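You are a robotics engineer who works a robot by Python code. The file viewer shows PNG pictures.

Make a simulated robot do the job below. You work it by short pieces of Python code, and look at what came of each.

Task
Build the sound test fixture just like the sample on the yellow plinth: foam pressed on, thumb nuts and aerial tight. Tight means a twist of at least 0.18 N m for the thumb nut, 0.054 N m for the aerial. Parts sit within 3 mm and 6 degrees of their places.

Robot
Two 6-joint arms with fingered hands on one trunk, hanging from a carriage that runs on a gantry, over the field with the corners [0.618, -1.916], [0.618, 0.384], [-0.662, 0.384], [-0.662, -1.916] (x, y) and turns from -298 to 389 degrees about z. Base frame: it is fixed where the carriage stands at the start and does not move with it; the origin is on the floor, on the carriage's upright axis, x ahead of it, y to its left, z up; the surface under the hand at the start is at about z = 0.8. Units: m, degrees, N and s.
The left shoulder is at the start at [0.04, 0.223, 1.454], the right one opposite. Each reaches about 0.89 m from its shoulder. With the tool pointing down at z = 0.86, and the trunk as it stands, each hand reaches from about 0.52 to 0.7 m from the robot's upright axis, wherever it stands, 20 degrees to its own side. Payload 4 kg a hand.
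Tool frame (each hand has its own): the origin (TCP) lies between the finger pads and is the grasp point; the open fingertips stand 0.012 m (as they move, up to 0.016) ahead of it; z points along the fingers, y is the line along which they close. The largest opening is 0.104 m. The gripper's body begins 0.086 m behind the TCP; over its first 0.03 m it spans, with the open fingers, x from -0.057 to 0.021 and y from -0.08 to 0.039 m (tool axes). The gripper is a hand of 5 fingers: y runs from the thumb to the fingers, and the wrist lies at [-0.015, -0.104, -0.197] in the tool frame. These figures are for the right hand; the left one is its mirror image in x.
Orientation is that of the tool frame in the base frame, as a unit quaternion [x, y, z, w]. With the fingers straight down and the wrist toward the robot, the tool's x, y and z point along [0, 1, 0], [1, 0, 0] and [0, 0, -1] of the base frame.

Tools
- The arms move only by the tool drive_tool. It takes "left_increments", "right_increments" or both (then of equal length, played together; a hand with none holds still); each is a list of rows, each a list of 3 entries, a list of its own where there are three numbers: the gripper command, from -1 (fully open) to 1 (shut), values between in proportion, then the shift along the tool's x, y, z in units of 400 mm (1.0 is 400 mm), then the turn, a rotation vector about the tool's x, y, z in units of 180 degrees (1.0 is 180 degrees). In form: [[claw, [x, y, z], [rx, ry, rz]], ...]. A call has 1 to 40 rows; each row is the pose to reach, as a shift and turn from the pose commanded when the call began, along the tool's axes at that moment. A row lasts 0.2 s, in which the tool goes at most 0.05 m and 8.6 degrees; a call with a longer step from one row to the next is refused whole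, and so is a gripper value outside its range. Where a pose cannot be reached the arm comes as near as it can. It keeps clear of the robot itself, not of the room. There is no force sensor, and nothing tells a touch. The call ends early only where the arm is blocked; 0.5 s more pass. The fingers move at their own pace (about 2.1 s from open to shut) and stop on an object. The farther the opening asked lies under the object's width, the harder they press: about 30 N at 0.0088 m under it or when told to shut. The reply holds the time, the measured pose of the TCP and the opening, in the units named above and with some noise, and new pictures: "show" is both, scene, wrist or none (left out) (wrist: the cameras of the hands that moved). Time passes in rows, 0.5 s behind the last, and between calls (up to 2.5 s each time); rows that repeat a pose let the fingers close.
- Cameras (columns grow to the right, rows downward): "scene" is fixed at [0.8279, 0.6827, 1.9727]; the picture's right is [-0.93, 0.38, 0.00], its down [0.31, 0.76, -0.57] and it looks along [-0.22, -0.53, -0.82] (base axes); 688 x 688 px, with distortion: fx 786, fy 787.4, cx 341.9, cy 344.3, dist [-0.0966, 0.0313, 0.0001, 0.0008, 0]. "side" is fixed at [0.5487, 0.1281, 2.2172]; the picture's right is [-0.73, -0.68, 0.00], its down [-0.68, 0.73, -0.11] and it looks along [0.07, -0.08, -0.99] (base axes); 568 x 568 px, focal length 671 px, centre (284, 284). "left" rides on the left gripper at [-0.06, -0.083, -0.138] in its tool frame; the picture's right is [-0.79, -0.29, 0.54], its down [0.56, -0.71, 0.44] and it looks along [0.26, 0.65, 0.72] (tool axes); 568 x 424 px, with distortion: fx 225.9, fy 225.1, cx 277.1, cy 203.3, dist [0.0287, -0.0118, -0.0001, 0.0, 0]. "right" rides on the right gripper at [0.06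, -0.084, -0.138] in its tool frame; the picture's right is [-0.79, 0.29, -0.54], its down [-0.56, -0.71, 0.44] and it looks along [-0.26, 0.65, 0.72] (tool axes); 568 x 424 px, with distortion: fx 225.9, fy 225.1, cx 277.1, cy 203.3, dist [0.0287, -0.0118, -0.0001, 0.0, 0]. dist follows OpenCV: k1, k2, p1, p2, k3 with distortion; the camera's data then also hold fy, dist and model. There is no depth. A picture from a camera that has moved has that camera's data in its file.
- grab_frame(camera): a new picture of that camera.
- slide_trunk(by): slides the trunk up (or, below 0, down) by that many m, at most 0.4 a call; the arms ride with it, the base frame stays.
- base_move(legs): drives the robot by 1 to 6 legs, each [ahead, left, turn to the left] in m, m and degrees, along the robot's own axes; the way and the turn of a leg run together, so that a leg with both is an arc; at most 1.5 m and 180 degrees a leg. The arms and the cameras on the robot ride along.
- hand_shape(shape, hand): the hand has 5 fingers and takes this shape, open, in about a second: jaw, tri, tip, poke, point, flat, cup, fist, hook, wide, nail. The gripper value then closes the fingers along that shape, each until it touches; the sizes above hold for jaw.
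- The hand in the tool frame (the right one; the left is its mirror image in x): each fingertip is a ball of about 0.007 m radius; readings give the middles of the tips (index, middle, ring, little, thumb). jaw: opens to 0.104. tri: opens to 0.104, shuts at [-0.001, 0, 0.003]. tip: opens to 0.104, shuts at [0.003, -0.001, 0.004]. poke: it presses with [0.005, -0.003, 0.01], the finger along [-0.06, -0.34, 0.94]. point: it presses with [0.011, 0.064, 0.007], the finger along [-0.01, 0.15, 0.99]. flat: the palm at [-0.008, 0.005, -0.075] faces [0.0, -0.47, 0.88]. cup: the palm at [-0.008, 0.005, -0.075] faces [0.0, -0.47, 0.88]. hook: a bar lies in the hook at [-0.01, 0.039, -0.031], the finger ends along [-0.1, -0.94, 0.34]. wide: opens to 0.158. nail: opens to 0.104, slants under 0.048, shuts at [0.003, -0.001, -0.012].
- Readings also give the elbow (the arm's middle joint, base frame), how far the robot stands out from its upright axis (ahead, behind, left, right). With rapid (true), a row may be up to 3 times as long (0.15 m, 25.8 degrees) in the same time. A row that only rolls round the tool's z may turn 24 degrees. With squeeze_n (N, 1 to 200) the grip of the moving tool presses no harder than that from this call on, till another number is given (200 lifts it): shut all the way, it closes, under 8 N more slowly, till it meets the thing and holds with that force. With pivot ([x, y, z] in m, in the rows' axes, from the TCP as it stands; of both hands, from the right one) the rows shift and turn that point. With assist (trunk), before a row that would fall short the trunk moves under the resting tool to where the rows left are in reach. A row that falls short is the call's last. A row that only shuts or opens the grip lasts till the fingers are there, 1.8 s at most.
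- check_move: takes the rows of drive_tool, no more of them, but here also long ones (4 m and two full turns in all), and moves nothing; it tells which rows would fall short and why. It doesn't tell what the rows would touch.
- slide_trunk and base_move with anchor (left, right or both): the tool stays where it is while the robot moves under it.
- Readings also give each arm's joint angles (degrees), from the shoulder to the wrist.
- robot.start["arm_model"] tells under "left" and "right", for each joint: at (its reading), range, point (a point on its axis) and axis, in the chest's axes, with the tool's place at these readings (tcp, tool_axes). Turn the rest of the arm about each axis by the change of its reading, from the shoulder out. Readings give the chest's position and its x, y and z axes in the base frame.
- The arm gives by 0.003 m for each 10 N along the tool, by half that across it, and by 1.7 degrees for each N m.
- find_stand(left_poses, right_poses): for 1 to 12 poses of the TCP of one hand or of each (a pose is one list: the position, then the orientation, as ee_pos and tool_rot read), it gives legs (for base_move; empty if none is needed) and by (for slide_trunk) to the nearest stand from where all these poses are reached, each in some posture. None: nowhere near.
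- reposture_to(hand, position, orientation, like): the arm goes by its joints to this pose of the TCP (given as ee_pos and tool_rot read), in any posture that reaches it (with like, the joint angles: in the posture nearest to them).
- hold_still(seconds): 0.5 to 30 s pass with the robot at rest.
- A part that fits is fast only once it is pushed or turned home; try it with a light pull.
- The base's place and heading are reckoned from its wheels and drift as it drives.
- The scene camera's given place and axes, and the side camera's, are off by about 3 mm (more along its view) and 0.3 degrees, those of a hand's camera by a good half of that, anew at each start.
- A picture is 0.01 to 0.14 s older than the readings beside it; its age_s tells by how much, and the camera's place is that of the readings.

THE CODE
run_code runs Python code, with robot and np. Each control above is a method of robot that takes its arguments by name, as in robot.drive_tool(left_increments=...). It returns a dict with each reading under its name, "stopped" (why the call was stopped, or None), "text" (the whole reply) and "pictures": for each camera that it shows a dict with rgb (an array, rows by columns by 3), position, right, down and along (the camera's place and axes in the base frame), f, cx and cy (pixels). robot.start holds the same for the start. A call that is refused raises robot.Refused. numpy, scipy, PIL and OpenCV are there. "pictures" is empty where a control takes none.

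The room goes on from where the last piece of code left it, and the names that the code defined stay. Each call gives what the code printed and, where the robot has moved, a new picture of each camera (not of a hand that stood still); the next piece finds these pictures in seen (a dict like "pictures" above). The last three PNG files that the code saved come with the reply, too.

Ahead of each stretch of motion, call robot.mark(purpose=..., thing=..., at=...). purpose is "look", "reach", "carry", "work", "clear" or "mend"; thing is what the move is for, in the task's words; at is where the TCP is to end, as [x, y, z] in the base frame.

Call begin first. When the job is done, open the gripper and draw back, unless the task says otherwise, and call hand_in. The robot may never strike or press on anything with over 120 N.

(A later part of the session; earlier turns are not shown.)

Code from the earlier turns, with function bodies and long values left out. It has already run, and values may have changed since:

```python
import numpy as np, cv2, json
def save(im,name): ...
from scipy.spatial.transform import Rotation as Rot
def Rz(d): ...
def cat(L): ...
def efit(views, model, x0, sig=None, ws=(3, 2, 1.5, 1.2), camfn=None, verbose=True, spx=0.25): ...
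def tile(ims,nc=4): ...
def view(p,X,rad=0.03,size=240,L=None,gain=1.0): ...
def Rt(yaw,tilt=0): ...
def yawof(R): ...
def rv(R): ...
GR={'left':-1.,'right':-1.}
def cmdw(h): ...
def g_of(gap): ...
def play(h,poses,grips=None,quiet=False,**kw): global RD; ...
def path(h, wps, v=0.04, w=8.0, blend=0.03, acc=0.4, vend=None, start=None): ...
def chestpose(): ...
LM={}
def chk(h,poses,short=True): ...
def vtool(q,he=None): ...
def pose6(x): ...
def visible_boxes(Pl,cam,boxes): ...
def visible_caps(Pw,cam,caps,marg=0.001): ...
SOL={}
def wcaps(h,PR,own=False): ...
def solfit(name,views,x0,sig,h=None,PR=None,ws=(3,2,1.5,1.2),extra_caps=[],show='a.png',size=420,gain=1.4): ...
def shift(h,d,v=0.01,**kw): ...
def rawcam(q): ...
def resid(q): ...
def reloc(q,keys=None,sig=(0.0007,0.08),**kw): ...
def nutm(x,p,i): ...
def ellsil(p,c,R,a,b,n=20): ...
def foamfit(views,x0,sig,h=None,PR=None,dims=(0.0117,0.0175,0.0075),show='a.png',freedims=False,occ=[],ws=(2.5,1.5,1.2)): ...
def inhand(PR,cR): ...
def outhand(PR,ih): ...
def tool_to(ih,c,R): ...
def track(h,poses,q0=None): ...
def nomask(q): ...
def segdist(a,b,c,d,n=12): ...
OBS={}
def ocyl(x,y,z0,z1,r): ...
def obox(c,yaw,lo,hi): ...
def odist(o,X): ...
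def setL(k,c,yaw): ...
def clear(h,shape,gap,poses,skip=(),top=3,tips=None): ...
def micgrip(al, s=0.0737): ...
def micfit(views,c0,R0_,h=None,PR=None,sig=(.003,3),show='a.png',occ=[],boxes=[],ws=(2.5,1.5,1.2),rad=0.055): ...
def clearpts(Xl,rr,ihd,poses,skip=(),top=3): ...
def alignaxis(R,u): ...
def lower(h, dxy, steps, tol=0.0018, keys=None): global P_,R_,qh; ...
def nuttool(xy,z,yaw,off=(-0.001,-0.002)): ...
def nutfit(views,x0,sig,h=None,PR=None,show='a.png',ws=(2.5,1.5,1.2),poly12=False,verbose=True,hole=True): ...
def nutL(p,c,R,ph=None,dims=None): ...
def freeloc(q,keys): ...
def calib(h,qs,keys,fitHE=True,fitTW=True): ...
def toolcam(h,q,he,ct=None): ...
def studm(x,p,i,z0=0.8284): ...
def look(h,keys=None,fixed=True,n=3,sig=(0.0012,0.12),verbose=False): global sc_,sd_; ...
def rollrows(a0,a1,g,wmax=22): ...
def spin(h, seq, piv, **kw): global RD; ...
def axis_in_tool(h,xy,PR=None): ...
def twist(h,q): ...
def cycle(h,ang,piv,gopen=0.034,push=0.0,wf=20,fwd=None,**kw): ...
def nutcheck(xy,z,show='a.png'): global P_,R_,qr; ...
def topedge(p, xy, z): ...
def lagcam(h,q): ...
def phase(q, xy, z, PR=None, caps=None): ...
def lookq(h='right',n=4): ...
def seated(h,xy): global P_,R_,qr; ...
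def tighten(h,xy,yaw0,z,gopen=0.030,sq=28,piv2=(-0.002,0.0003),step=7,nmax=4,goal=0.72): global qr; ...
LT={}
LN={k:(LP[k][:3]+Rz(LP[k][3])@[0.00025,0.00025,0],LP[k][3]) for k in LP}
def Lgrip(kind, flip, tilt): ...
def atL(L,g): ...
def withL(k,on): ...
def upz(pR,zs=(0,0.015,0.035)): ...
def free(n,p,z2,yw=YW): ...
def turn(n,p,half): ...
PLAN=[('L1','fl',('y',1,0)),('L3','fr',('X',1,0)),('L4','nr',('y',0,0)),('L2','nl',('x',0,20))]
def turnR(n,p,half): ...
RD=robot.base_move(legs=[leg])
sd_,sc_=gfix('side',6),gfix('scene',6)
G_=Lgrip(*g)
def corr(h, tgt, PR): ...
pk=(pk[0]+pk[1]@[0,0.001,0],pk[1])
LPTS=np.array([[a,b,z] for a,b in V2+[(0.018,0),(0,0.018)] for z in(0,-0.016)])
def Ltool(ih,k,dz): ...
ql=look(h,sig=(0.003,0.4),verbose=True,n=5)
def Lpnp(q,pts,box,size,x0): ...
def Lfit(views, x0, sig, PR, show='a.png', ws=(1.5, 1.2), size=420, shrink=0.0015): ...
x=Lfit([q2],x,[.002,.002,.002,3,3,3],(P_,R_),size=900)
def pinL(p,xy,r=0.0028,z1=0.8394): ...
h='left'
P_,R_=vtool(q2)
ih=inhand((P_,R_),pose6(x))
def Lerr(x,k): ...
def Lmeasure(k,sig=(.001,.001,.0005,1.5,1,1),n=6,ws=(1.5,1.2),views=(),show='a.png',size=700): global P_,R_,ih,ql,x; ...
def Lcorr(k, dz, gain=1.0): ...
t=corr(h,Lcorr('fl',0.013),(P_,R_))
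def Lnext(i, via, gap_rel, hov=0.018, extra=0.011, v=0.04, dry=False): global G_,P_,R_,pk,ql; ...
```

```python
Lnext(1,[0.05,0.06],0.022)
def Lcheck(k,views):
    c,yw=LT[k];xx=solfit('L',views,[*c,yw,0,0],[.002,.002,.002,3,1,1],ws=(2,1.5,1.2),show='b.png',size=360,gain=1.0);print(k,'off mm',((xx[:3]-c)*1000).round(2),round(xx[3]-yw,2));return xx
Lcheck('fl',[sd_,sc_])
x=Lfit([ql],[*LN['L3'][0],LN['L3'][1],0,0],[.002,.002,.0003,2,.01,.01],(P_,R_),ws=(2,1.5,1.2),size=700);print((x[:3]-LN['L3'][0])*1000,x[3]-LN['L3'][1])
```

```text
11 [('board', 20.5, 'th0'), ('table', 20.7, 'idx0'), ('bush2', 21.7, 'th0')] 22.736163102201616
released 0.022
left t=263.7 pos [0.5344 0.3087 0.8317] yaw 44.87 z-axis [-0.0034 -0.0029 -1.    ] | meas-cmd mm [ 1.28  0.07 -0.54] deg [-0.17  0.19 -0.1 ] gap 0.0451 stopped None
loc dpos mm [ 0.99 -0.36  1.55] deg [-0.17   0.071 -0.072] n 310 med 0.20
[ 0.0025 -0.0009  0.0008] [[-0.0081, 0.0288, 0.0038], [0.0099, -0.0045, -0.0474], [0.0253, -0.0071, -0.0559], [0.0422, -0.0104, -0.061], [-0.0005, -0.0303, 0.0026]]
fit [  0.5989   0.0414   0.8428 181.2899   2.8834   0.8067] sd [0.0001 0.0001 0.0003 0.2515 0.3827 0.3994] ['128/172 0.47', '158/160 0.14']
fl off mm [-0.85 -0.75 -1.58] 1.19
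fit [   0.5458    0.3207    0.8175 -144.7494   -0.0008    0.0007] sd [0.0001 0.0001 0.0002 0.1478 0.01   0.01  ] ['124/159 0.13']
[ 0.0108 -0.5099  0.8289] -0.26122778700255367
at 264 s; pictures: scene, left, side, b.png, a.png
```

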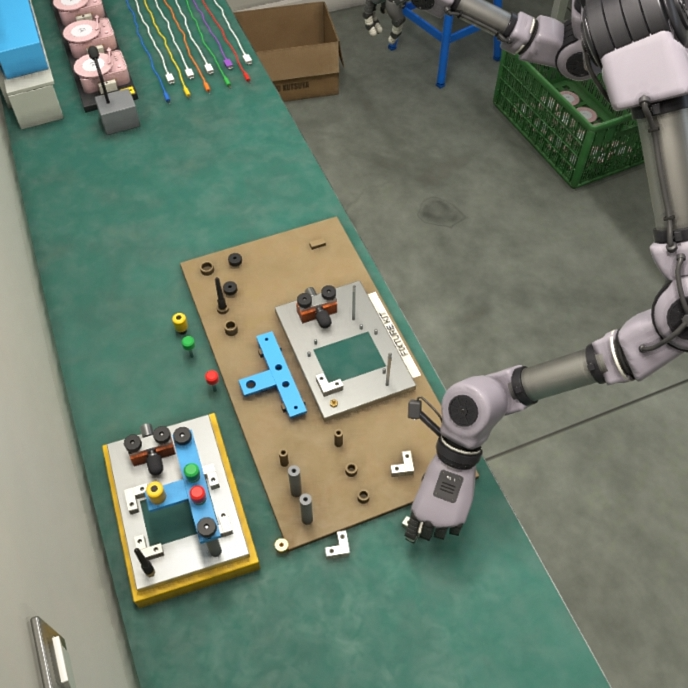

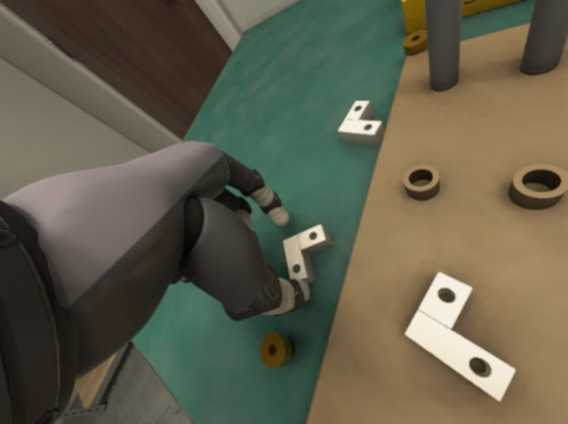

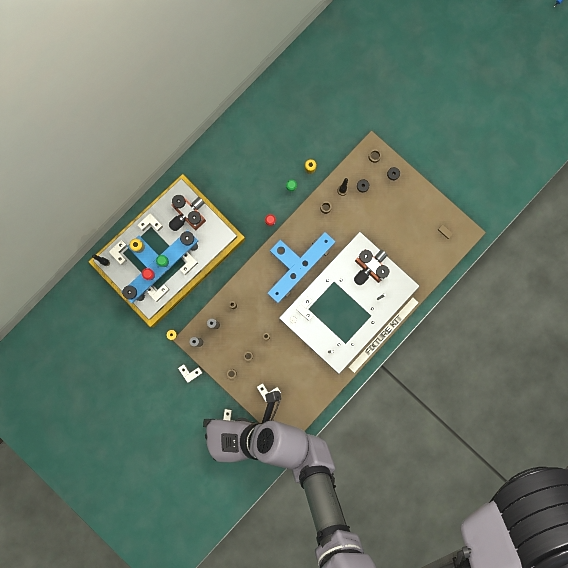

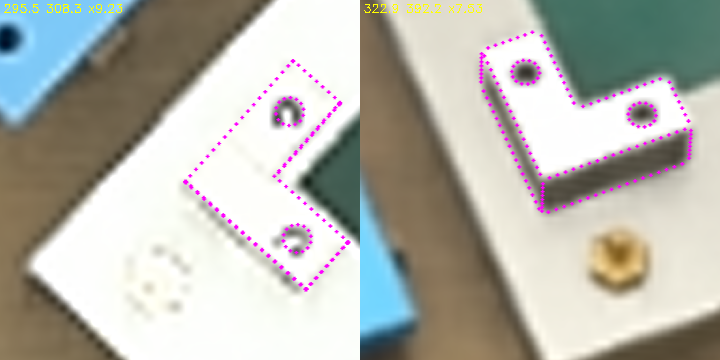

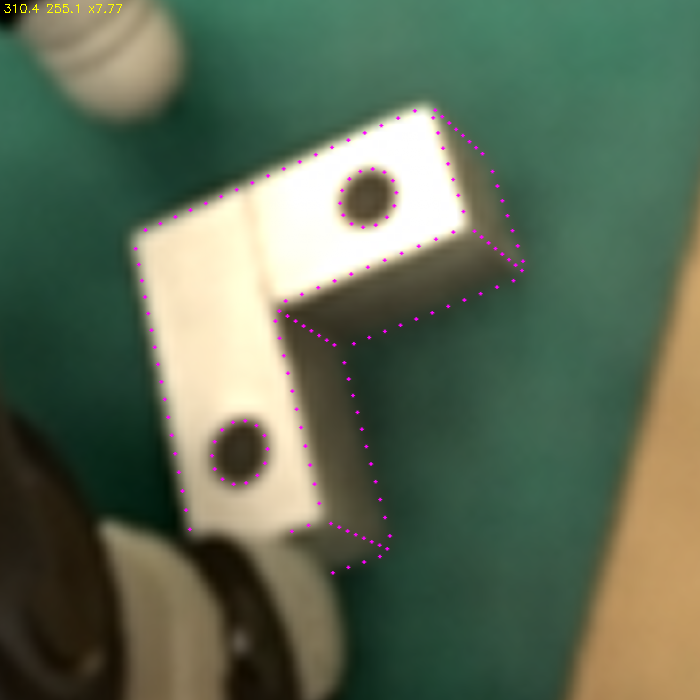

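```python
def Lpick(i,sq=14):
    global ql,P_,R_,x,ih,pk
    a,b,g=PLAN[i];Lc=(x[:3].copy(),x[3]);pk=atL(Lc,G_);pk=(pk[0]+pk[1]@[0,0.001,0],pk[1])
    t=corr('left',pk,(P_,R_));pc,Rc=cmdw('left')
    ps=path('left',[(np.r_[t[0][:2],pc[2]-0.006],t[1]),t],v=0.015,blend=0.004)
    play('left',ps+[t,t],[GR['left']]*len(ps)+[1.0,1.0],squeeze_n=sq)
    LM.pop(a,None);OBS.pop(a+'a',None);OBS.pop(a+'b',None)
    ql=look('left',sig=(0.003,0.4),verbose=True,n=4);P_,R_=vtool(ql);print(P_-pk[0],RD['left_fingertips'])
    x=Lfit([ql],[*Lc[0],Lc[1],0,0],[.003,.003,.0005,6,1,1],(P_,R_),ws=(4,3,2,1.5,1.2),size=600)
    print('moved',(x[:3]-Lc[0])*1000,x[3]-Lc[1]);ih=inhand((P_,R_),pose6(x))
Lpick(1)
tg=Ltool(ih,'fr',0.017);print(tg[0],yawof(tg[1]),tg[1][:,2])
pc,Rc=cmdw(h)
ps=path(h,[(pc+[0,0,0.085],Rc),(np.array([0.60,0.10,0.915]),Rt(-20)),(tg[0]+[0,0,0.04],tg[1]),tg],v=0.04,w=8,blend=0.025)
tips=RD['left_fingertips']
print(len(ps),clear(h,'tip',0.01,ps[1:],skip=('board','pin','table'),tips=tips),clearpts(LPTS,0,ih,ps[1:],skip=('table',)),track(h,ps)[1].min(),chk(h,ps)[:60])
print(clear(h,'tip',0.044,upz(Ltool(ih,'fr',0)),skip=('board','pin')))
```

```text
left t=265.8 pos [0.5322 0.3091 0.8152] yaw 44.87 z-axis [ 0.0004  0.0063 -1.    ] | meas-cmd mm [ 1.59 -0.    0.97] deg [-0.11  0.11 -0.06] gap 0.0337 stopped None
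loc dpos mm [-0.74  1.57  1.96] deg [-0.21  -0.004 -0.101] n 230 med 0.15
[-0.0014  0.0006  0.0017] [[-0.0078, 0.0223, 0.0027], [0.0099, -0.0046, -0.0517], [0.0256, -0.0066, -0.061], [0.0417, -0.0093, -0.0644], [0.0015, -0.0223, 0.0021]]
fit [   0.5464    0.3212    0.8186 -147.6514   -2.5003   -0.3498] sd [0.0001 0.0002 0.0002 0.2471 0.3467 0.4041] ['117/155 0.12']
moved [0.578  0.4704 1.0428] -2.9020677904589434
[ 0.5973 -0.0536  0.8595] -77.51364379138583 [-0.0433 -0.0073 -0.999 ]
20 [('plate', 20.4, 'idx0'), ('nut1', 27.7, 'idx1'), ('sad', 29.2, 'idx1')] [('pin1-144', 9.9), ('pin1-164', 9.9), ('micS', 12.7)] 16.473414199302923 every row is in reach
left fingertips at the last pose, as n
[('plate', 3.4, 'idx0'), ('Tflb', 17.9, 'th1'), ('sad', 22.3, 'idx1')]
at 266 s; pictures: scene, left, side, a.png
```

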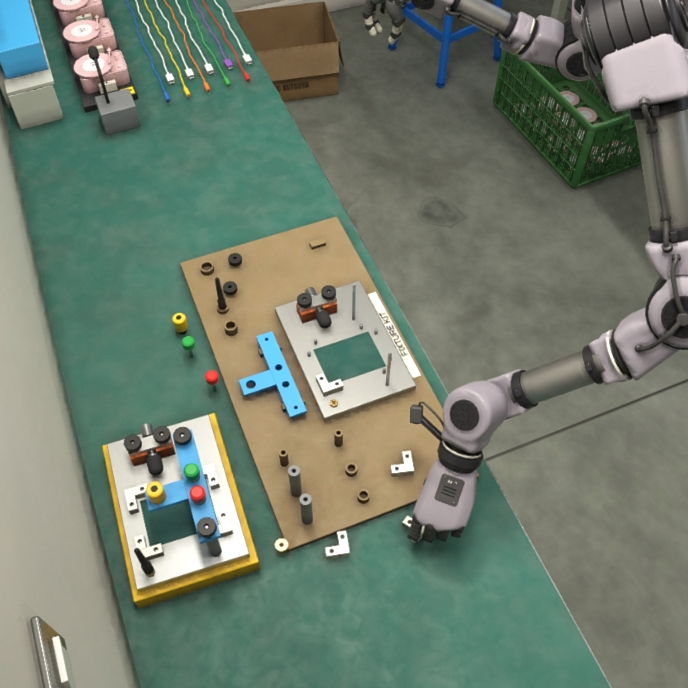

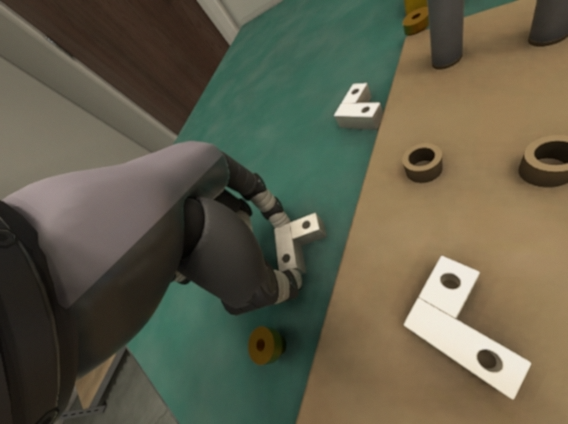

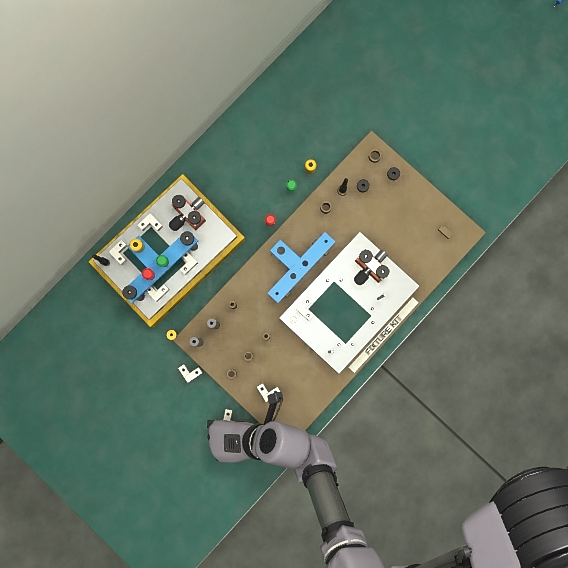

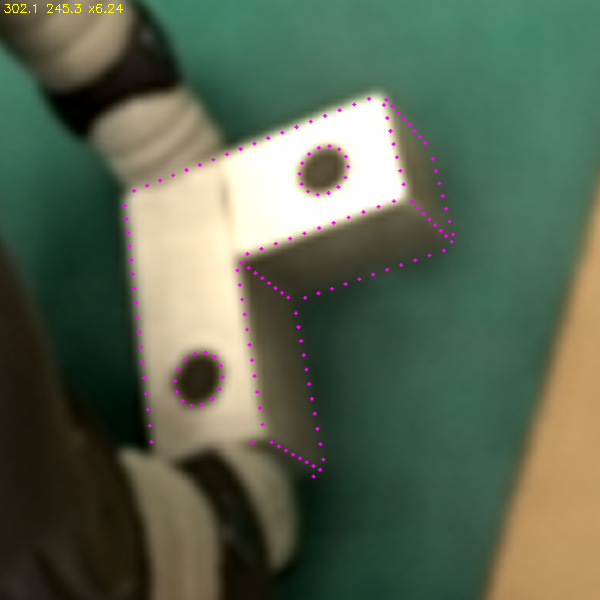

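```python
_Pl,_Tl=cat(SOL['L']['L']);_N=np.zeros_like(_Pl)
from matplotlib.path import Path as _MP
```

```text
Traceback (most recent call last):
  File "code113", line 3, in <module>
    from matplotlib.path import Path as _MP
ModuleNotFoundError: No module named 'matplotlib'
at 266 s; pictures: none, as the robot has not moved
```

```python
def _inL(P): return ((P[:,0]>0)&(P[:,1]>0)&(((P[:,0]<.036)&(P[:,1]<.014))|((P[:,0]<.014)&(P[:,1]<.036)))&(np.hypot(P[:,0]-.027,P[:,1]-.007)>.0031)&(np.hypot(P[:,0]-.007,P[:,1]-.027)>.0031))
_Tn=_Tl/np.linalg.norm(_Tl,axis=1)[:,None];_n=np.c_[-_Tn[:,1],_Tn[:,0],0*_Tn[:,0]]
_N=np.where(_inL(_Pl+_n*0.0004)[:,None],-_n,_n)*((np.abs(_Pl[:,2])<1e-6)&(np.abs(_Tn[:,2])<0.1))[:,None]
_hole=(np.hypot(_Pl[:,0]-.027,_Pl[:,1]-.007)<.004)|(np.hypot(_Pl[:,0]-.007,_Pl[:,1]-.027)<.004)
def Lfit(views,x0,sig,PR,show='a.png',ws=(1.5,1.2),size=420):
    Pl,Tl=_Pl,_Tl;x=np.r_[x0[:6],0,0];sig=list(sig)+[0.0003,0.0003]
    for it in range(2):
        c_,R__=pose6(x);sel=[]
        for p in views:
            own=p.get('h')=='left';caps=wcaps('left',PR,own=own)
            if own: caps=[(a,b,r-(0.003 if i<2 else 0)) for i,(a,b,r) in enumerate(caps)]
            sel.append(visible_boxes(Pl,R__.T@(p['position']-c_),SOL['L']['B'])&visible_caps(Pl@R__.T+c_,p['position'],caps,0.0003))
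        def md(x,p,i):
            c,R=pose6(x);P2=Pl+_N*np.where(_hole,x[7],x[6])[:,None];return [(P2[sel[i]]@R.T+c,Tl[sel[i]]@R.T)]
        x=efit([nomask(v) for v in views],md,x,sig,ws=ws if it==0 else ws[-2:],verbose=it==1)
    if show:
        c_,R__=pose6(x);ims=[]
        for i,p in enumerate(views):
            g_=1.6 if np.percentile(view(p,c_+R__@[.018,.018,-.008],0.02,40),90)<170 else 1.05
            p2=dict(p,f32=np.clip((p['f32']-20)*g_,0,255));ims.append(view(p2,c_+R__@[.018,.018,-.008],0.036,size,md(x,p,i)))
        save(tile(ims,3),show)
    return x[:6]
x=Lfit([ql],x,[.003,.003,.002,6,3,3],(P_,R_),show=None);ih=inhand((P_,R_),pose6(x));ihp=ih
tg=Ltool(ih,'fr',0.017);print(tg[0],yawof(tg[1]),tg[1][:,2]);tg=(tg[0],Rt(yawof(tg[1])))
ps=path(h,[(pc+[0,0,0.085],Rc),(np.array([0.60,0.10,0.915]),Rt(-20)),(tg[0]+[0,0,0.04],tg[1]),tg],v=0.04,w=8,blend=0.025)
robot.mark(purpose='carry',thing='white corner piece',at=[float(a) for a in Ltool(ih,'fr',0)[0]])
play(h,ps)
Lmeasure('fr',sig=(.002,.002,.001,4,4,4),ws=(4,3,2,1.5,1.2))
```

```text
fit [   0.5465    0.3215    0.8178 -147.6316   -1.6843   -1.104     0.0002   -0.    ] sd [0.0001 0.0002 0.0004 0.2454 0.4181 0.4524 0.     0.    ] ['117/155 0.07']
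[ 0.5971 -0.0534  0.8601] -77.5181024671805 [-0.0291 -0.0204 -0.9994]
left t=270.4 pos [ 0.5961 -0.0548  0.8608] yaw -77.79 z-axis [ 0.002   0.0002 -1.    ] | meas-cmd mm [-1.07 -1.41  0.7 ] deg [ 0.01 -0.11 -0.27] gap 0.0336 stopped None
fit [ 0.6    -0.0733  0.8609 91.9513 -2.5546 -0.7087  0.0001  0.    ] sd [0.0001 0.0002 0.0004 0.2511 0.3038 0.4958 0.     0.    ] ['145/156 0.10']
slip [ 0.44  0.39 -0.33] [ 2.33 -0.88  0.37] holes-pins mm [[-0.14, -0.61, 16.54], [0.54, -1.24, 15.4]] tips [ -7.8  22.3   2.7  -0.8 -22.6   3.2]
at 270 s; pictures: scene, left, side, a.png
```

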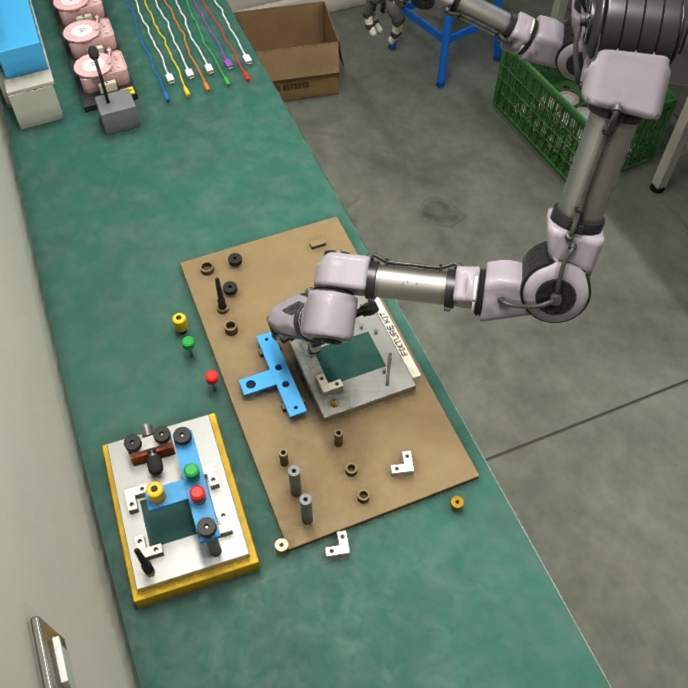

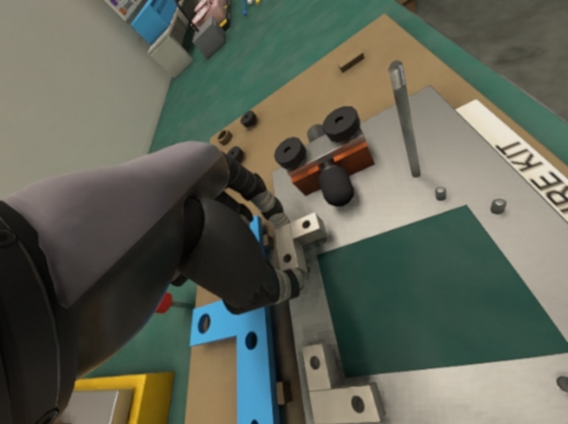

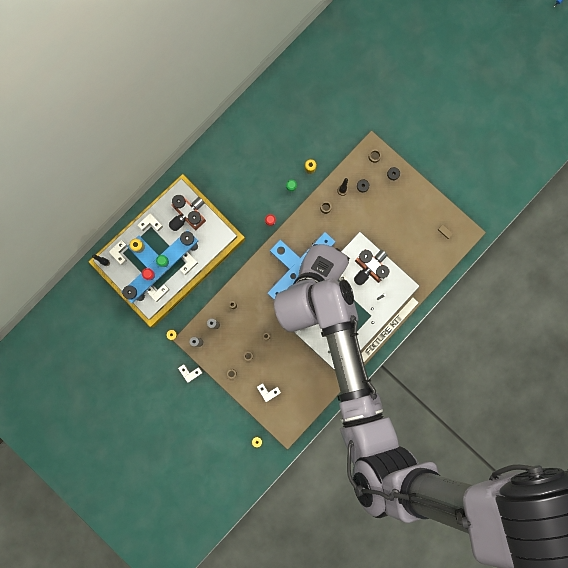

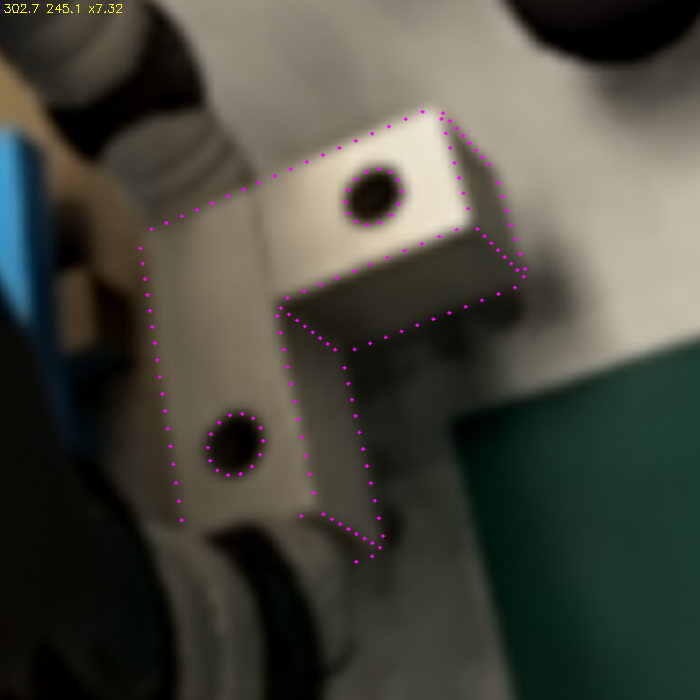

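```python
def Lalign(k,dz,ft=0.8):
    tg=tool_to(ih,LT[k][0]+[0,0,dz],Rz(LT[k][1])@Rot.from_rotvec(np.radians([x[4]*(1-ft),x[5]*(1-ft),0])).as_matrix())
    t=corr('left',tg,(P_,R_));print('corr',((t[0]-cmdw('left')[0])*1000).round(1),rv(t[1]@cmdw('left')[1].T).round(1))
    play('left',path('left',[t],v=0.01,w=5),quiet=True);Lmeasure(k)
def Ldown(k):
    e=Lerr(x,k);d=-e[:,:2].mean(0)/1000
    if np.abs(e[:,:2]).max()>1.1: print('not lined up');return False
    p,R=cmdw('left');dd=np.r_[d,0];z=e[:,2].mean()/1000
    play('left',[(p+dd+[0,0,-0.0006],R)]+path('left',[(p+dd+[0,0,0.0062-z],R)],v=0.003,start=(p+dd+[0,0,-0.0006],R)),quiet=True)
    Lmeasure(k,sig=(.001,.001,.001,2,3,3),ws=(2,1.5,1.2));e=Lerr(x,k)
    if e[:,2].max()>7.8 or abs(x[4])>3.5 or abs(x[5])>3.5: print('caught');return False
    shift('left',[0,0,-e[:,2].mean()/1000+0.0003],v=0.004,quiet=True);Lmeasure(k,sig=(.001,.001,.001,2,3,3),ws=(2,1.5,1.2));return True
Lalign('fr',0.0135)
ok=Ldown('fr');print(ok)
```

```text
corr [ 0.6  0.7 -3.1] [-0.6  2.  -1.9]
fit [ 0.6009 -0.072   0.8576 89.9613 -0.2672  0.0721  0.0001  0.    ] sd [0.0001 0.0002 0.0003 0.2158 0.2661 0.4186 0.     0.    ] ['146/156 0.10']
slip [-0.02 -0.09 -0.12] [-0.19  0.19  0.12] holes-pins mm [[1.0, 0.64, 13.15], [0.95, 0.69, 13.08]] tips [ -7.8  22.3   2.7  -0.8 -22.6   3.2]
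fit [ 0.5997 -0.073   0.8508 90.1058 -0.1594 -0.1171  0.0001 -0.    ] sd [0.0001 0.0002 0.0004 0.2423 0.3971 0.5036 0.     0.    ] ['125/156 0.10']
slip [ 0.12 -0.11 -0.39] [ 0.1   0.09 -0.18] holes-pins mm [[-0.27, -0.31, 6.48], [-0.26, -0.31, 6.39]] tips [ -7.8  22.3   2.7  -0.8 -22.6   3.2]
fit [ 0.6    -0.0732  0.8454 89.8123 -0.0074  0.4917  0.0001 -0.    ] sd [0.0001 0.0002 0.0004 0.2348 0.3483 0.4603 0.     0.    ] ['137/156 0.11']
slip [-0.04 -0.13  0.06] [-0.24  0.15  0.61] holes-pins mm [[0.16, -0.68, 0.8], [0.06, -0.58, 0.97]] tips [ -7.8  22.3   2.7  -0.8 -22.6   3.2]
True
at 273 s; pictures: scene, left, side, a.png
```

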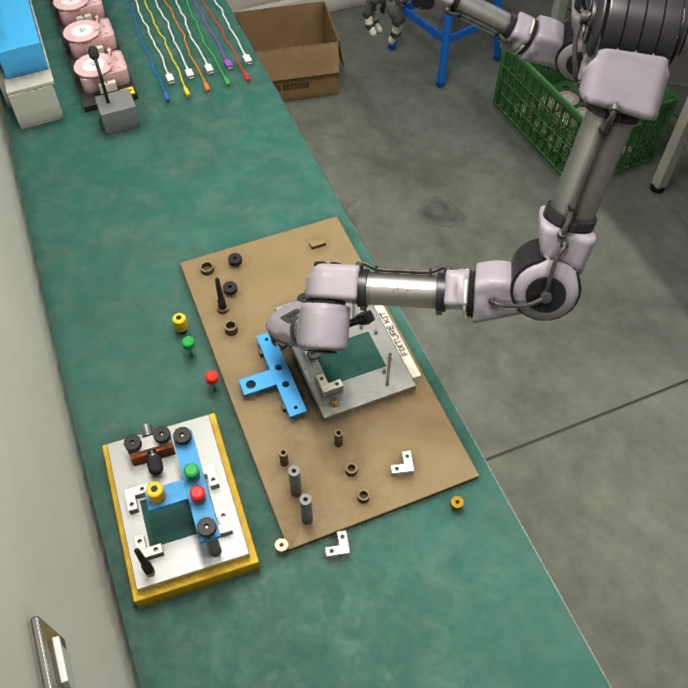

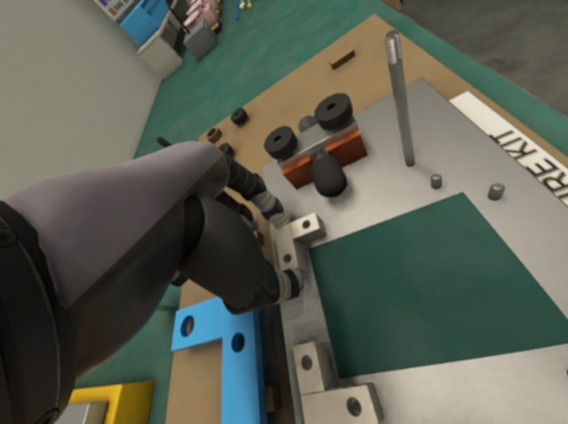

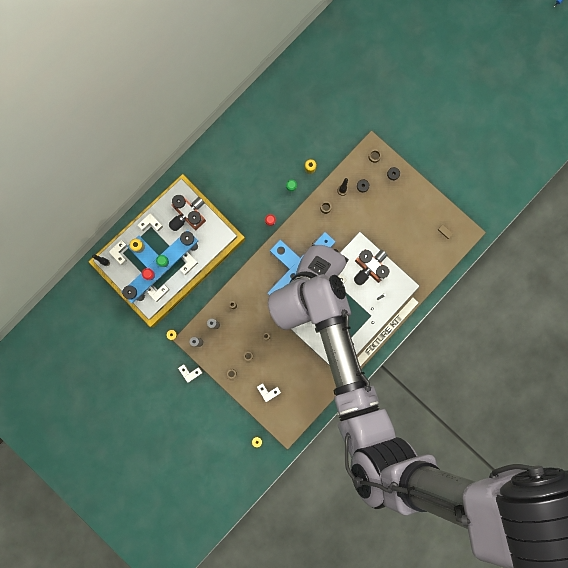

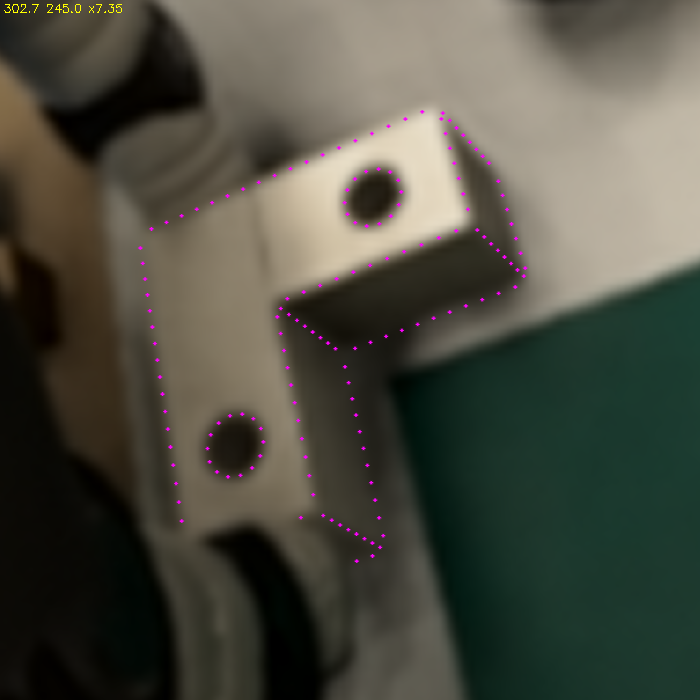

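```python
withL('fr',True)
Lnext(2,[0.05,0.055,(np.array([0.58,0.09,0.895]),Rt(-86))],0.043,dry=True)
Lnext(2,[0.05,0.055,(np.array([0.58,0.09,0.895]),Rt(-86))],0.043)
x=Lfit([ql],[*LN['L4'][0],LN['L4'][1],0,0],[.002,.002,.0003,2,.01,.01],(P_,R_),ws=(2,1.5,1.2),size=600);print((x[:3]-LN['L4'][0])*1000,x[3]-LN['L4'][1])
```

```text
11 [('board', 20.5, 'idx0'), ('Tfra', 31.8, 'idx0'), ('Tfrb', 31.8, 'idx0')] 22.661694507043457
11 [('board', 20.5, 'idx0'), ('Tfra', 31.8, 'idx0'), ('Tfrb', 31.8, 'idx0')] 22.661694507043457
released 0.0432
left t=277.5 pos [0.5409 0.2067 0.8444] yaw -91.45 z-axis [ 0.004 -0.002 -1.   ] | meas-cmd mm [-0.43 -1.36  0.59] deg [-0.12 -0.23 -0.23] gap 0.0221 stopped None
loc dpos mm [ 0.67 -1.82 -0.2 ] deg [-0.109  0.033  0.001] n 430 med 0.23
[ 0.0017 -0.0016  0.0007] [[-0.0071, 0.0183, 0.0042], [0.0102, -0.0046, -0.0468], [0.026, -0.0074, -0.055], [0.0423, -0.0101, -0.0618], [-0.0003, -0.0204, 0.0036]]
fit [   0.5149    0.2227    0.828  -105.392     0.0001    0.0002    0.0001    0.    ] sd [0.0001 0.0001 0.0002 0.1419 0.01   0.01   0.     0.    ] ['138/146 0.09']
[ 0.109  -0.0443 -0.2344] -0.13050718508489467
at 278 s; pictures: scene, left, side, a.png
```

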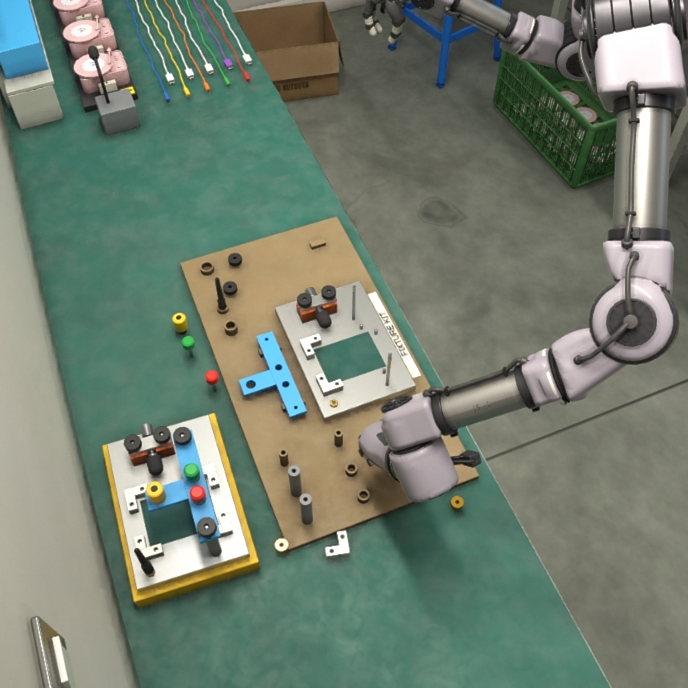

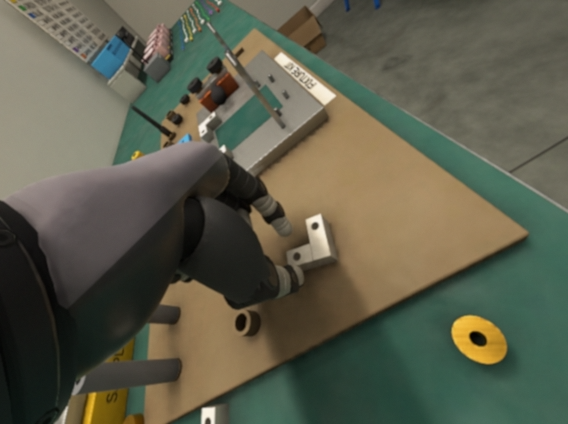

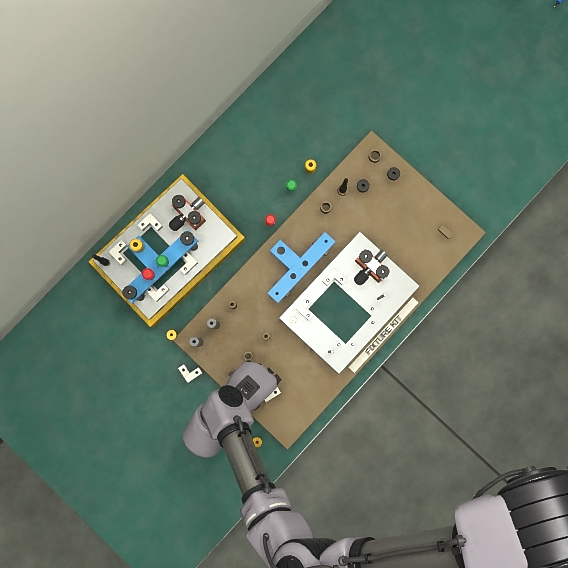

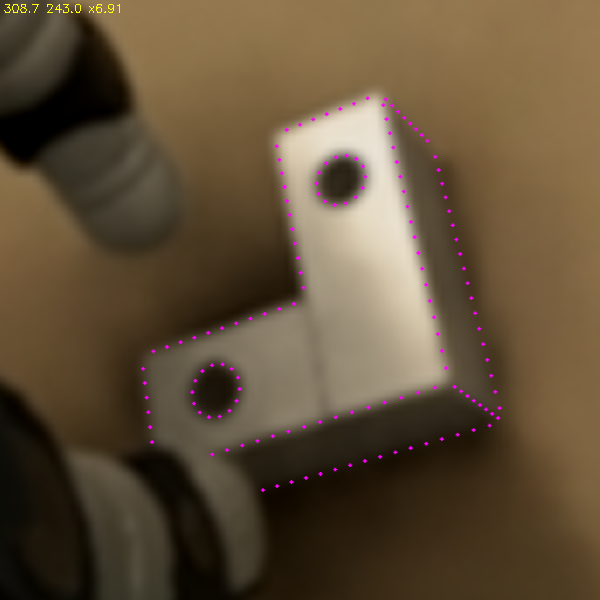

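```python
Lpick(2)
ihn=inhand(pk,(LN['L4'][0],Rz(LN['L4'][1])))
tg=Ltool(ihn,'nr',0.0175);print(tg[0],yawof(tg[1]),tg[1][:,2]);tg=(tg[0],Rt(yawof(tg[1])))
pc,Rc=cmdw(h)
ps=path(h,[(pc+[0,0,0.05],Rc),(np.array([0.525,0.11,0.96]),Rt(-50)),(np.array([0.475,-0.02,0.965]),Rt(5)),(tg[0]+[0,0,0.06],tg[1]),tg],v=0.04,w=8,blend=0.03)
tips=RD['left_fingertips']
print(len(ps),clear(h,'tip',0.01,ps[1:],skip=('board','pin','table'),tips=tips),clearpts(LPTS,0,ih,ps[1:],skip=('table',),top=5),track(h,ps+[Ltool(ih,'nr',0)])[1].min(),chk(h,ps+[Ltool(ih,'nr',0),Ltool(ihn,'nr',0)])[:260])
print(clear(h,'tip',0.022,upz(Ltool(ih,'nr',0)),skip=('board','pin')))
```

```text
left t=280.0 pos [0.5408 0.2087 0.8282] yaw -90.88 z-axis [-0.004  0.    -1.   ] | meas-cmd mm [ 1.12 -0.87  3.36] deg [-0.17  0.14  0.09] gap 0.0088 stopped None
loc dpos mm [-0.26 -1.41 -0.08] deg [ 0.077 -0.014 -0.045] n 374 med 0.29
[-0.0001  0.0002  0.0013] [[-0.0059, 0.009, 0.0042], [0.0104, -0.0025, -0.0534], [0.0258, -0.0072, -0.0621], [0.0428, -0.0102, -0.0673], [0.0023, -0.0111, 0.0024]]
fit [   0.5188    0.2246    0.8278 -115.352     2.0319    0.6482   -0.        0.    ] sd [0.0001 0.0002 0.0004 0.2172 0.4402 0.4161 0.0001 0.    ] ['125/141 0.11']
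moved [ 3.8736  1.9889 -0.2272] -9.959990338752334
[ 0.4652 -0.0434  0.8592] 14.00573628284158 [ 0.  0. -1.]
18 [('plate', 19.8, 'idx0'), ('studLL', 26.3, 'th0'), ('studLR', 29.9, 'palm0')] [('pin-1-164', 7.2), ('pin-1-144', 7.5), ('studLR', 11.8), ('plate', 15.2), ('studLL', 21.0)] 2.9348943045800313 left hand would fall short: row 15, 16, 17, 18, 19, 20 (row 15: the arm would meet the robot's body; short by 0.012 m and 3.0 degrees; another posture of the arm reaches the last pose; with assist the robot looks for a place from which the rows are in reach)
l
[('plate', 3.3, 'idx0'), ('studLR', 30.1, 'palm0'), ('table', 31.2, 'idx0')]
at 280 s; pictures: scene, left, side, a.png
```

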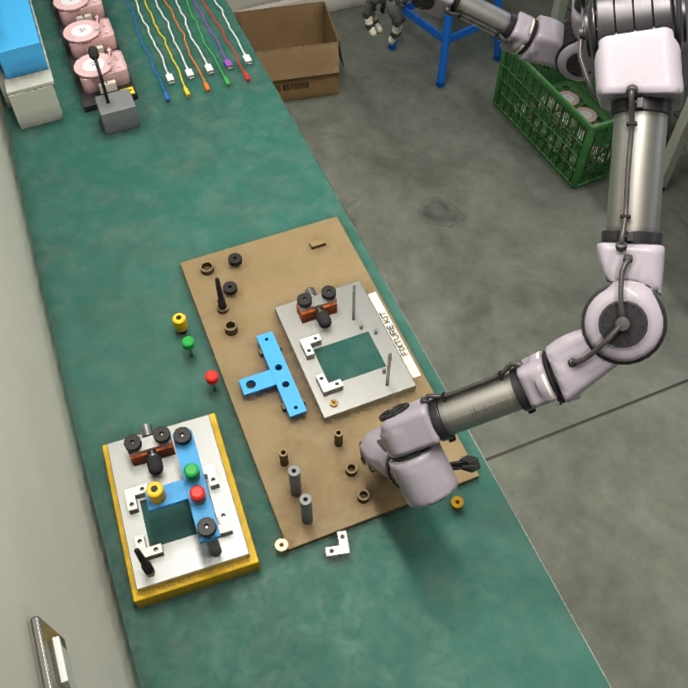

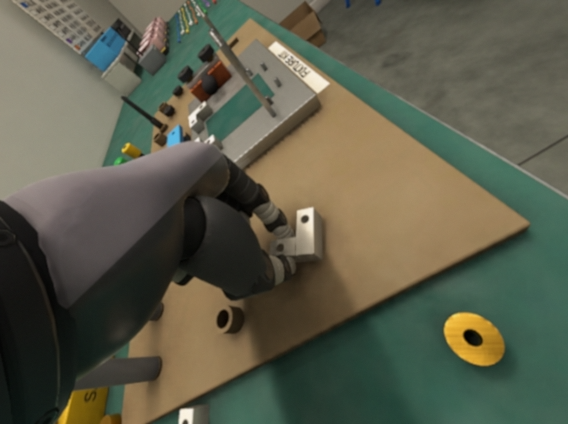

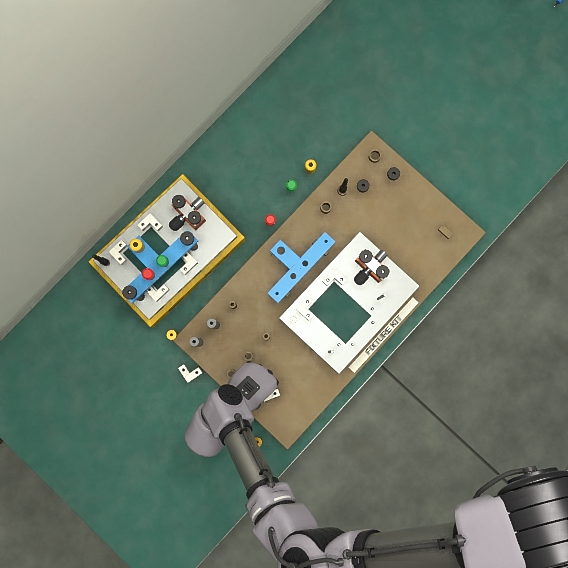

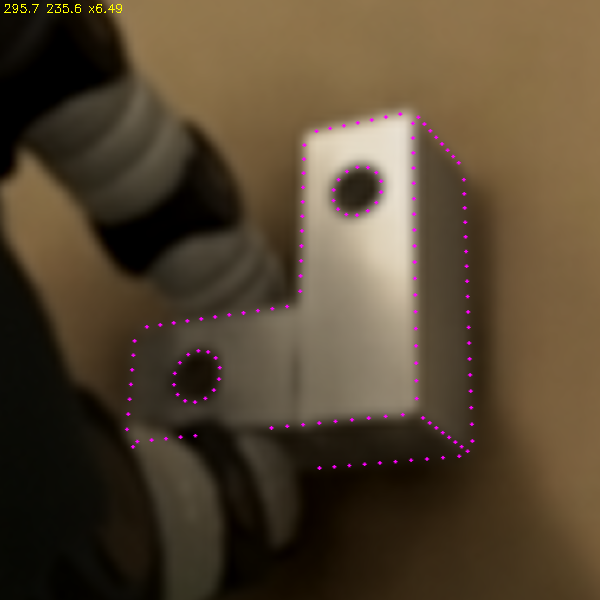

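```python
import re
def standnow():
    c,Rc=chestpose();return np.array([c[0],c[1],np.degrees(np.arctan2(Rc[1,0],Rc[0,0])),c[2]])
def chkS(h,poses,S=None):
    S0=standnow();S=S0 if S is None else np.array(S,float);Rr=Rz(S0[2]-S[2])
    ps=[(S0[[0,1,3]]+Rr@(np.array(p)-S[[0,1,3]]),Rr@R) for p,R in poses]
    p0,R0=cmdw(h);lead=[(p0+[0,0,0.12],R0),(0.5*(p0+ps[0][0])+[0,0,0.12],Rot.from_matrix([R0,ps[0][1]]).mean().as_matrix())]
    t=chk(h,lead+ps).split('\n')[0]
    if t.startswith('every'): return 'ok'
    rows=[int(a)-3 for a in re.search(r'row ([\d, ]+)\(',t).group(1).replace(' ','').split(',') if a]
    if max(rows)<0: return 'ok'
    m=re.search(r'\(row \d+: ([^;]*); short by ([\d.]+) m and ([\d.]+)',t)
    return ('%s %s %s'%([r for r in rows],m.group(1)[-14:],m.group(2))) if m else t[:120]
S0=standnow();print(S0)
A=[(p+[0,0,z],R) for p,R in (Ltool(ih,'nr',0),) for z in(0.1,0.05,0.0)]+[Ltool(ihn,'nr',0)]
for d in [(0,0,0,0),(-0.02,0,0,0),(-0.04,0,0,0),(-0.06,0,0,0),(0,-0.03,0,0),(0,-0.06,0,0),(0,0.03,0,0),(0,0.06,0,0),(0,0,-5,0),(0,0,-10,0),(0,0,5,0),(0,0,10,0),(0,0,0,0.03),(0,0,0,0.06),(0,0,0,0.1),(0,0,0,-0.04)]:
    print(d,chkS(h,A,S0+d))
```

```text
[  0.054   -0.1009 -33.5016   1.4551]
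(0, 0, 0, 0) [-1, 0, 1, 2, 3]  the shoulder) 0.137
(-0.02, 0, 0, 0) [-1, 0, 1, 2, 3]  the shoulder) 0.135
(-0.04, 0, 0, 0) [-1, 0, 1, 2, 3]  the shoulder) 0.132
(-0.06, 0, 0, 0) [-1, 0, 1, 2, 3]  the shoulder) 0.131
(0, -0.03, 0, 0) [-1, 0, 1, 2, 3]  the shoulder) 0.126
(0, -0.06, 0, 0) [-1, 0, 1, 2, 3]  the shoulder) 0.114
(0, 0.03, 0, 0) [-1, 0, 1, 2, 3]  the shoulder) 0.149
(0, 0.06, 0, 0) [-1, 0, 1, 2, 3]  the shoulder) 0.162
(0, 0, -5, 0) [-1, 0, 1, 2, 3]  the shoulder) 0.124
(0, 0, -10, 0) [-1, 0, 1, 2, 3]  the shoulder) 0.113
(0, 0, 5, 0) [-1, 0, 1, 2, 3]  the shoulder) 0.15
(0, 0, 10, 0) [-1, 0, 1, 2, 3]  the shoulder) 0.166
(0, 0, 0, 0.03) [-1, 0, 1, 2, 3]  the shoulder) 0.131
(0, 0, 0, 0.06) [-1, 0, 1, 2, 3]  the shoulder) 0.124
(0, 0, 0, 0.1) [-1, 0, 1, 2, 3]  the shoulder) 0.119
(0, 0, 0, -0.04) [-1, 0, 1, 2, 3]  the shoulder) 0.147
at 280 s; pictures: scene, side
```

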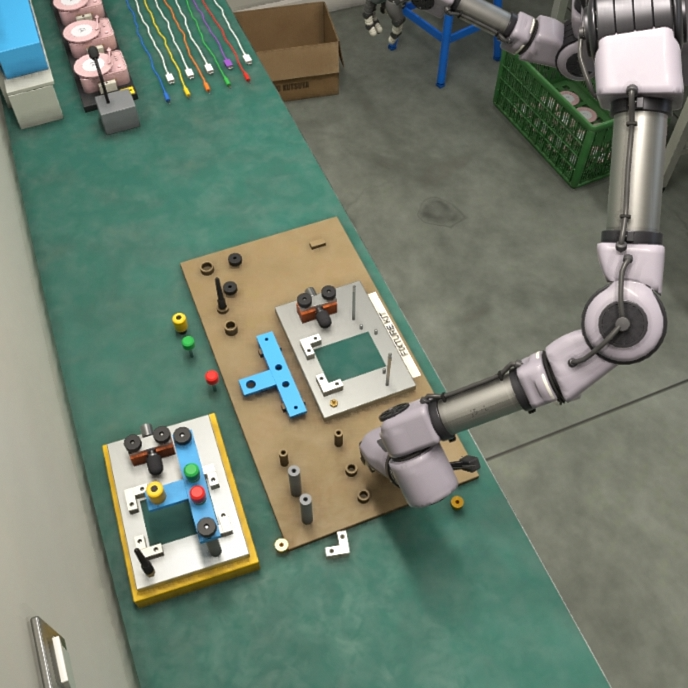

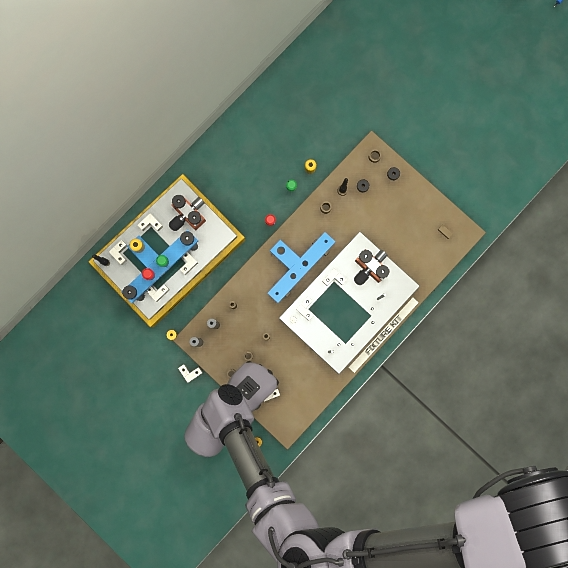

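```python
def chkS(h,poses,S=None,full_=False):
    S0=standnow();S=S0 if S is None else np.array(S,float);Rr=Rz(S0[2]-S[2])
    ps=[(S0[[0,1,3]]+Rr@(np.array(p)-S[[0,1,3]]),Rr@R) for p,R in poses]
    p0,R0=cmdw(h);cen=S0[[0,1,3]]+Rz(S0[2])@[0.42,0.42*(1 if h=='left' else -1),-0.56]
    lead=[(cen,Rot.from_matrix([R0,ps[0][1]]).mean().as_matrix())]
    t=chk(h,lead+ps).split('\n')[0]
    if full_: print(t)
    if t.startswith('every'): return 'ok'
    rows=[int(a)-2 for a in re.search(r'row ([\d, ]+)\(',t).group(1).replace(' ','').split(',') if a]
    m=re.search(r'\(row \d+: ([^;]*); short by ([\d.]+) m and ([\d.]+)',t)
    return ('%s %s %s'%([r for r in rows],m.group(1)[-24:],m.group(2))) if m else t[:120]
for d in [(0,0,0,0),(-0.02,0,0,0),(-0.04,0,0,0),(-0.06,0,0,0),(0,-0.03,0,0),(0,-0.06,0,0),(0,0.03,0,0),(0,0.06,0,0),(0,0,-5,0),(0,0,-10,0),(0,0,5,0),(0,0,10,0),(0,0,0,0.03),(0,0,0,0.06),(0,0,0,0.1),(0,0,0,-0.04)]:
    print(d,chkS(h,A,S0+d))
print(track(h,ps+[Ltool(ih,'nr',0)])[0].round(0)[-8:])
```

```text
(0, 0, 0, 0) [0, 1, 2, 3] ld meet the robot's body 0.029
(-0.02, 0, 0, 0) [0, 1, 2] ld meet the robot's body 0.017
(-0.04, 0, 0, 0) [0] ld meet the robot's body 0.005
(-0.06, 0, 0, 0) ok
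(0, -0.03, 0, 0) [0, 1] ld meet the robot's body 0.011
(0, -0.06, 0, 0) ok
(0, 0.03, 0, 0) [0, 1, 2, 3] ld meet the robot's body 0.047
(0, 0.06, 0, 0) [0, 1, 2, 3] ld meet the robot's body 0.064
(0, 0, -5, 0) [0, 1] ld meet the robot's body 0.015
(0, 0, -10, 0) ok
(0, 0, 5, 0) [0, 1, 2, 3] ld meet the robot's body 0.045
(0, 0, 10, 0) [0, 1, 2, 3] ld meet the robot's body 0.061
(0, 0, 0, 0.03) [0, 1, 2, 3] ld meet the robot's body 0.023
(0, 0, 0, 0.06) [0, 1] ld meet the robot's body 0.018
(0, 0, 0, 0.1) [0] ld meet the robot's body 0.008
(0, 0, 0, -0.04) [0, 1, 2, 3] ld meet the robot's body 0.038
[[-34.  13.   0. 126.  -8. -60.  33.]
 [-31.   3.   0. 126. -17. -63.  33.]
 [-28.  -7.   0. 124. -26. -64.  36.]
 [-26. -13.   0. 117. -36. -62.  43.]
 [-25. -14.   0. 108. -42. -57.  53.]
 [-24. -13.   0. 102. -44. -54.  59.]
 [-24. -12.   0.  98. -45. -52.  61.]
 [-22. -12.   0.  93. -49. -54.  76.]]
at 280 s; pictures: scene, side
```

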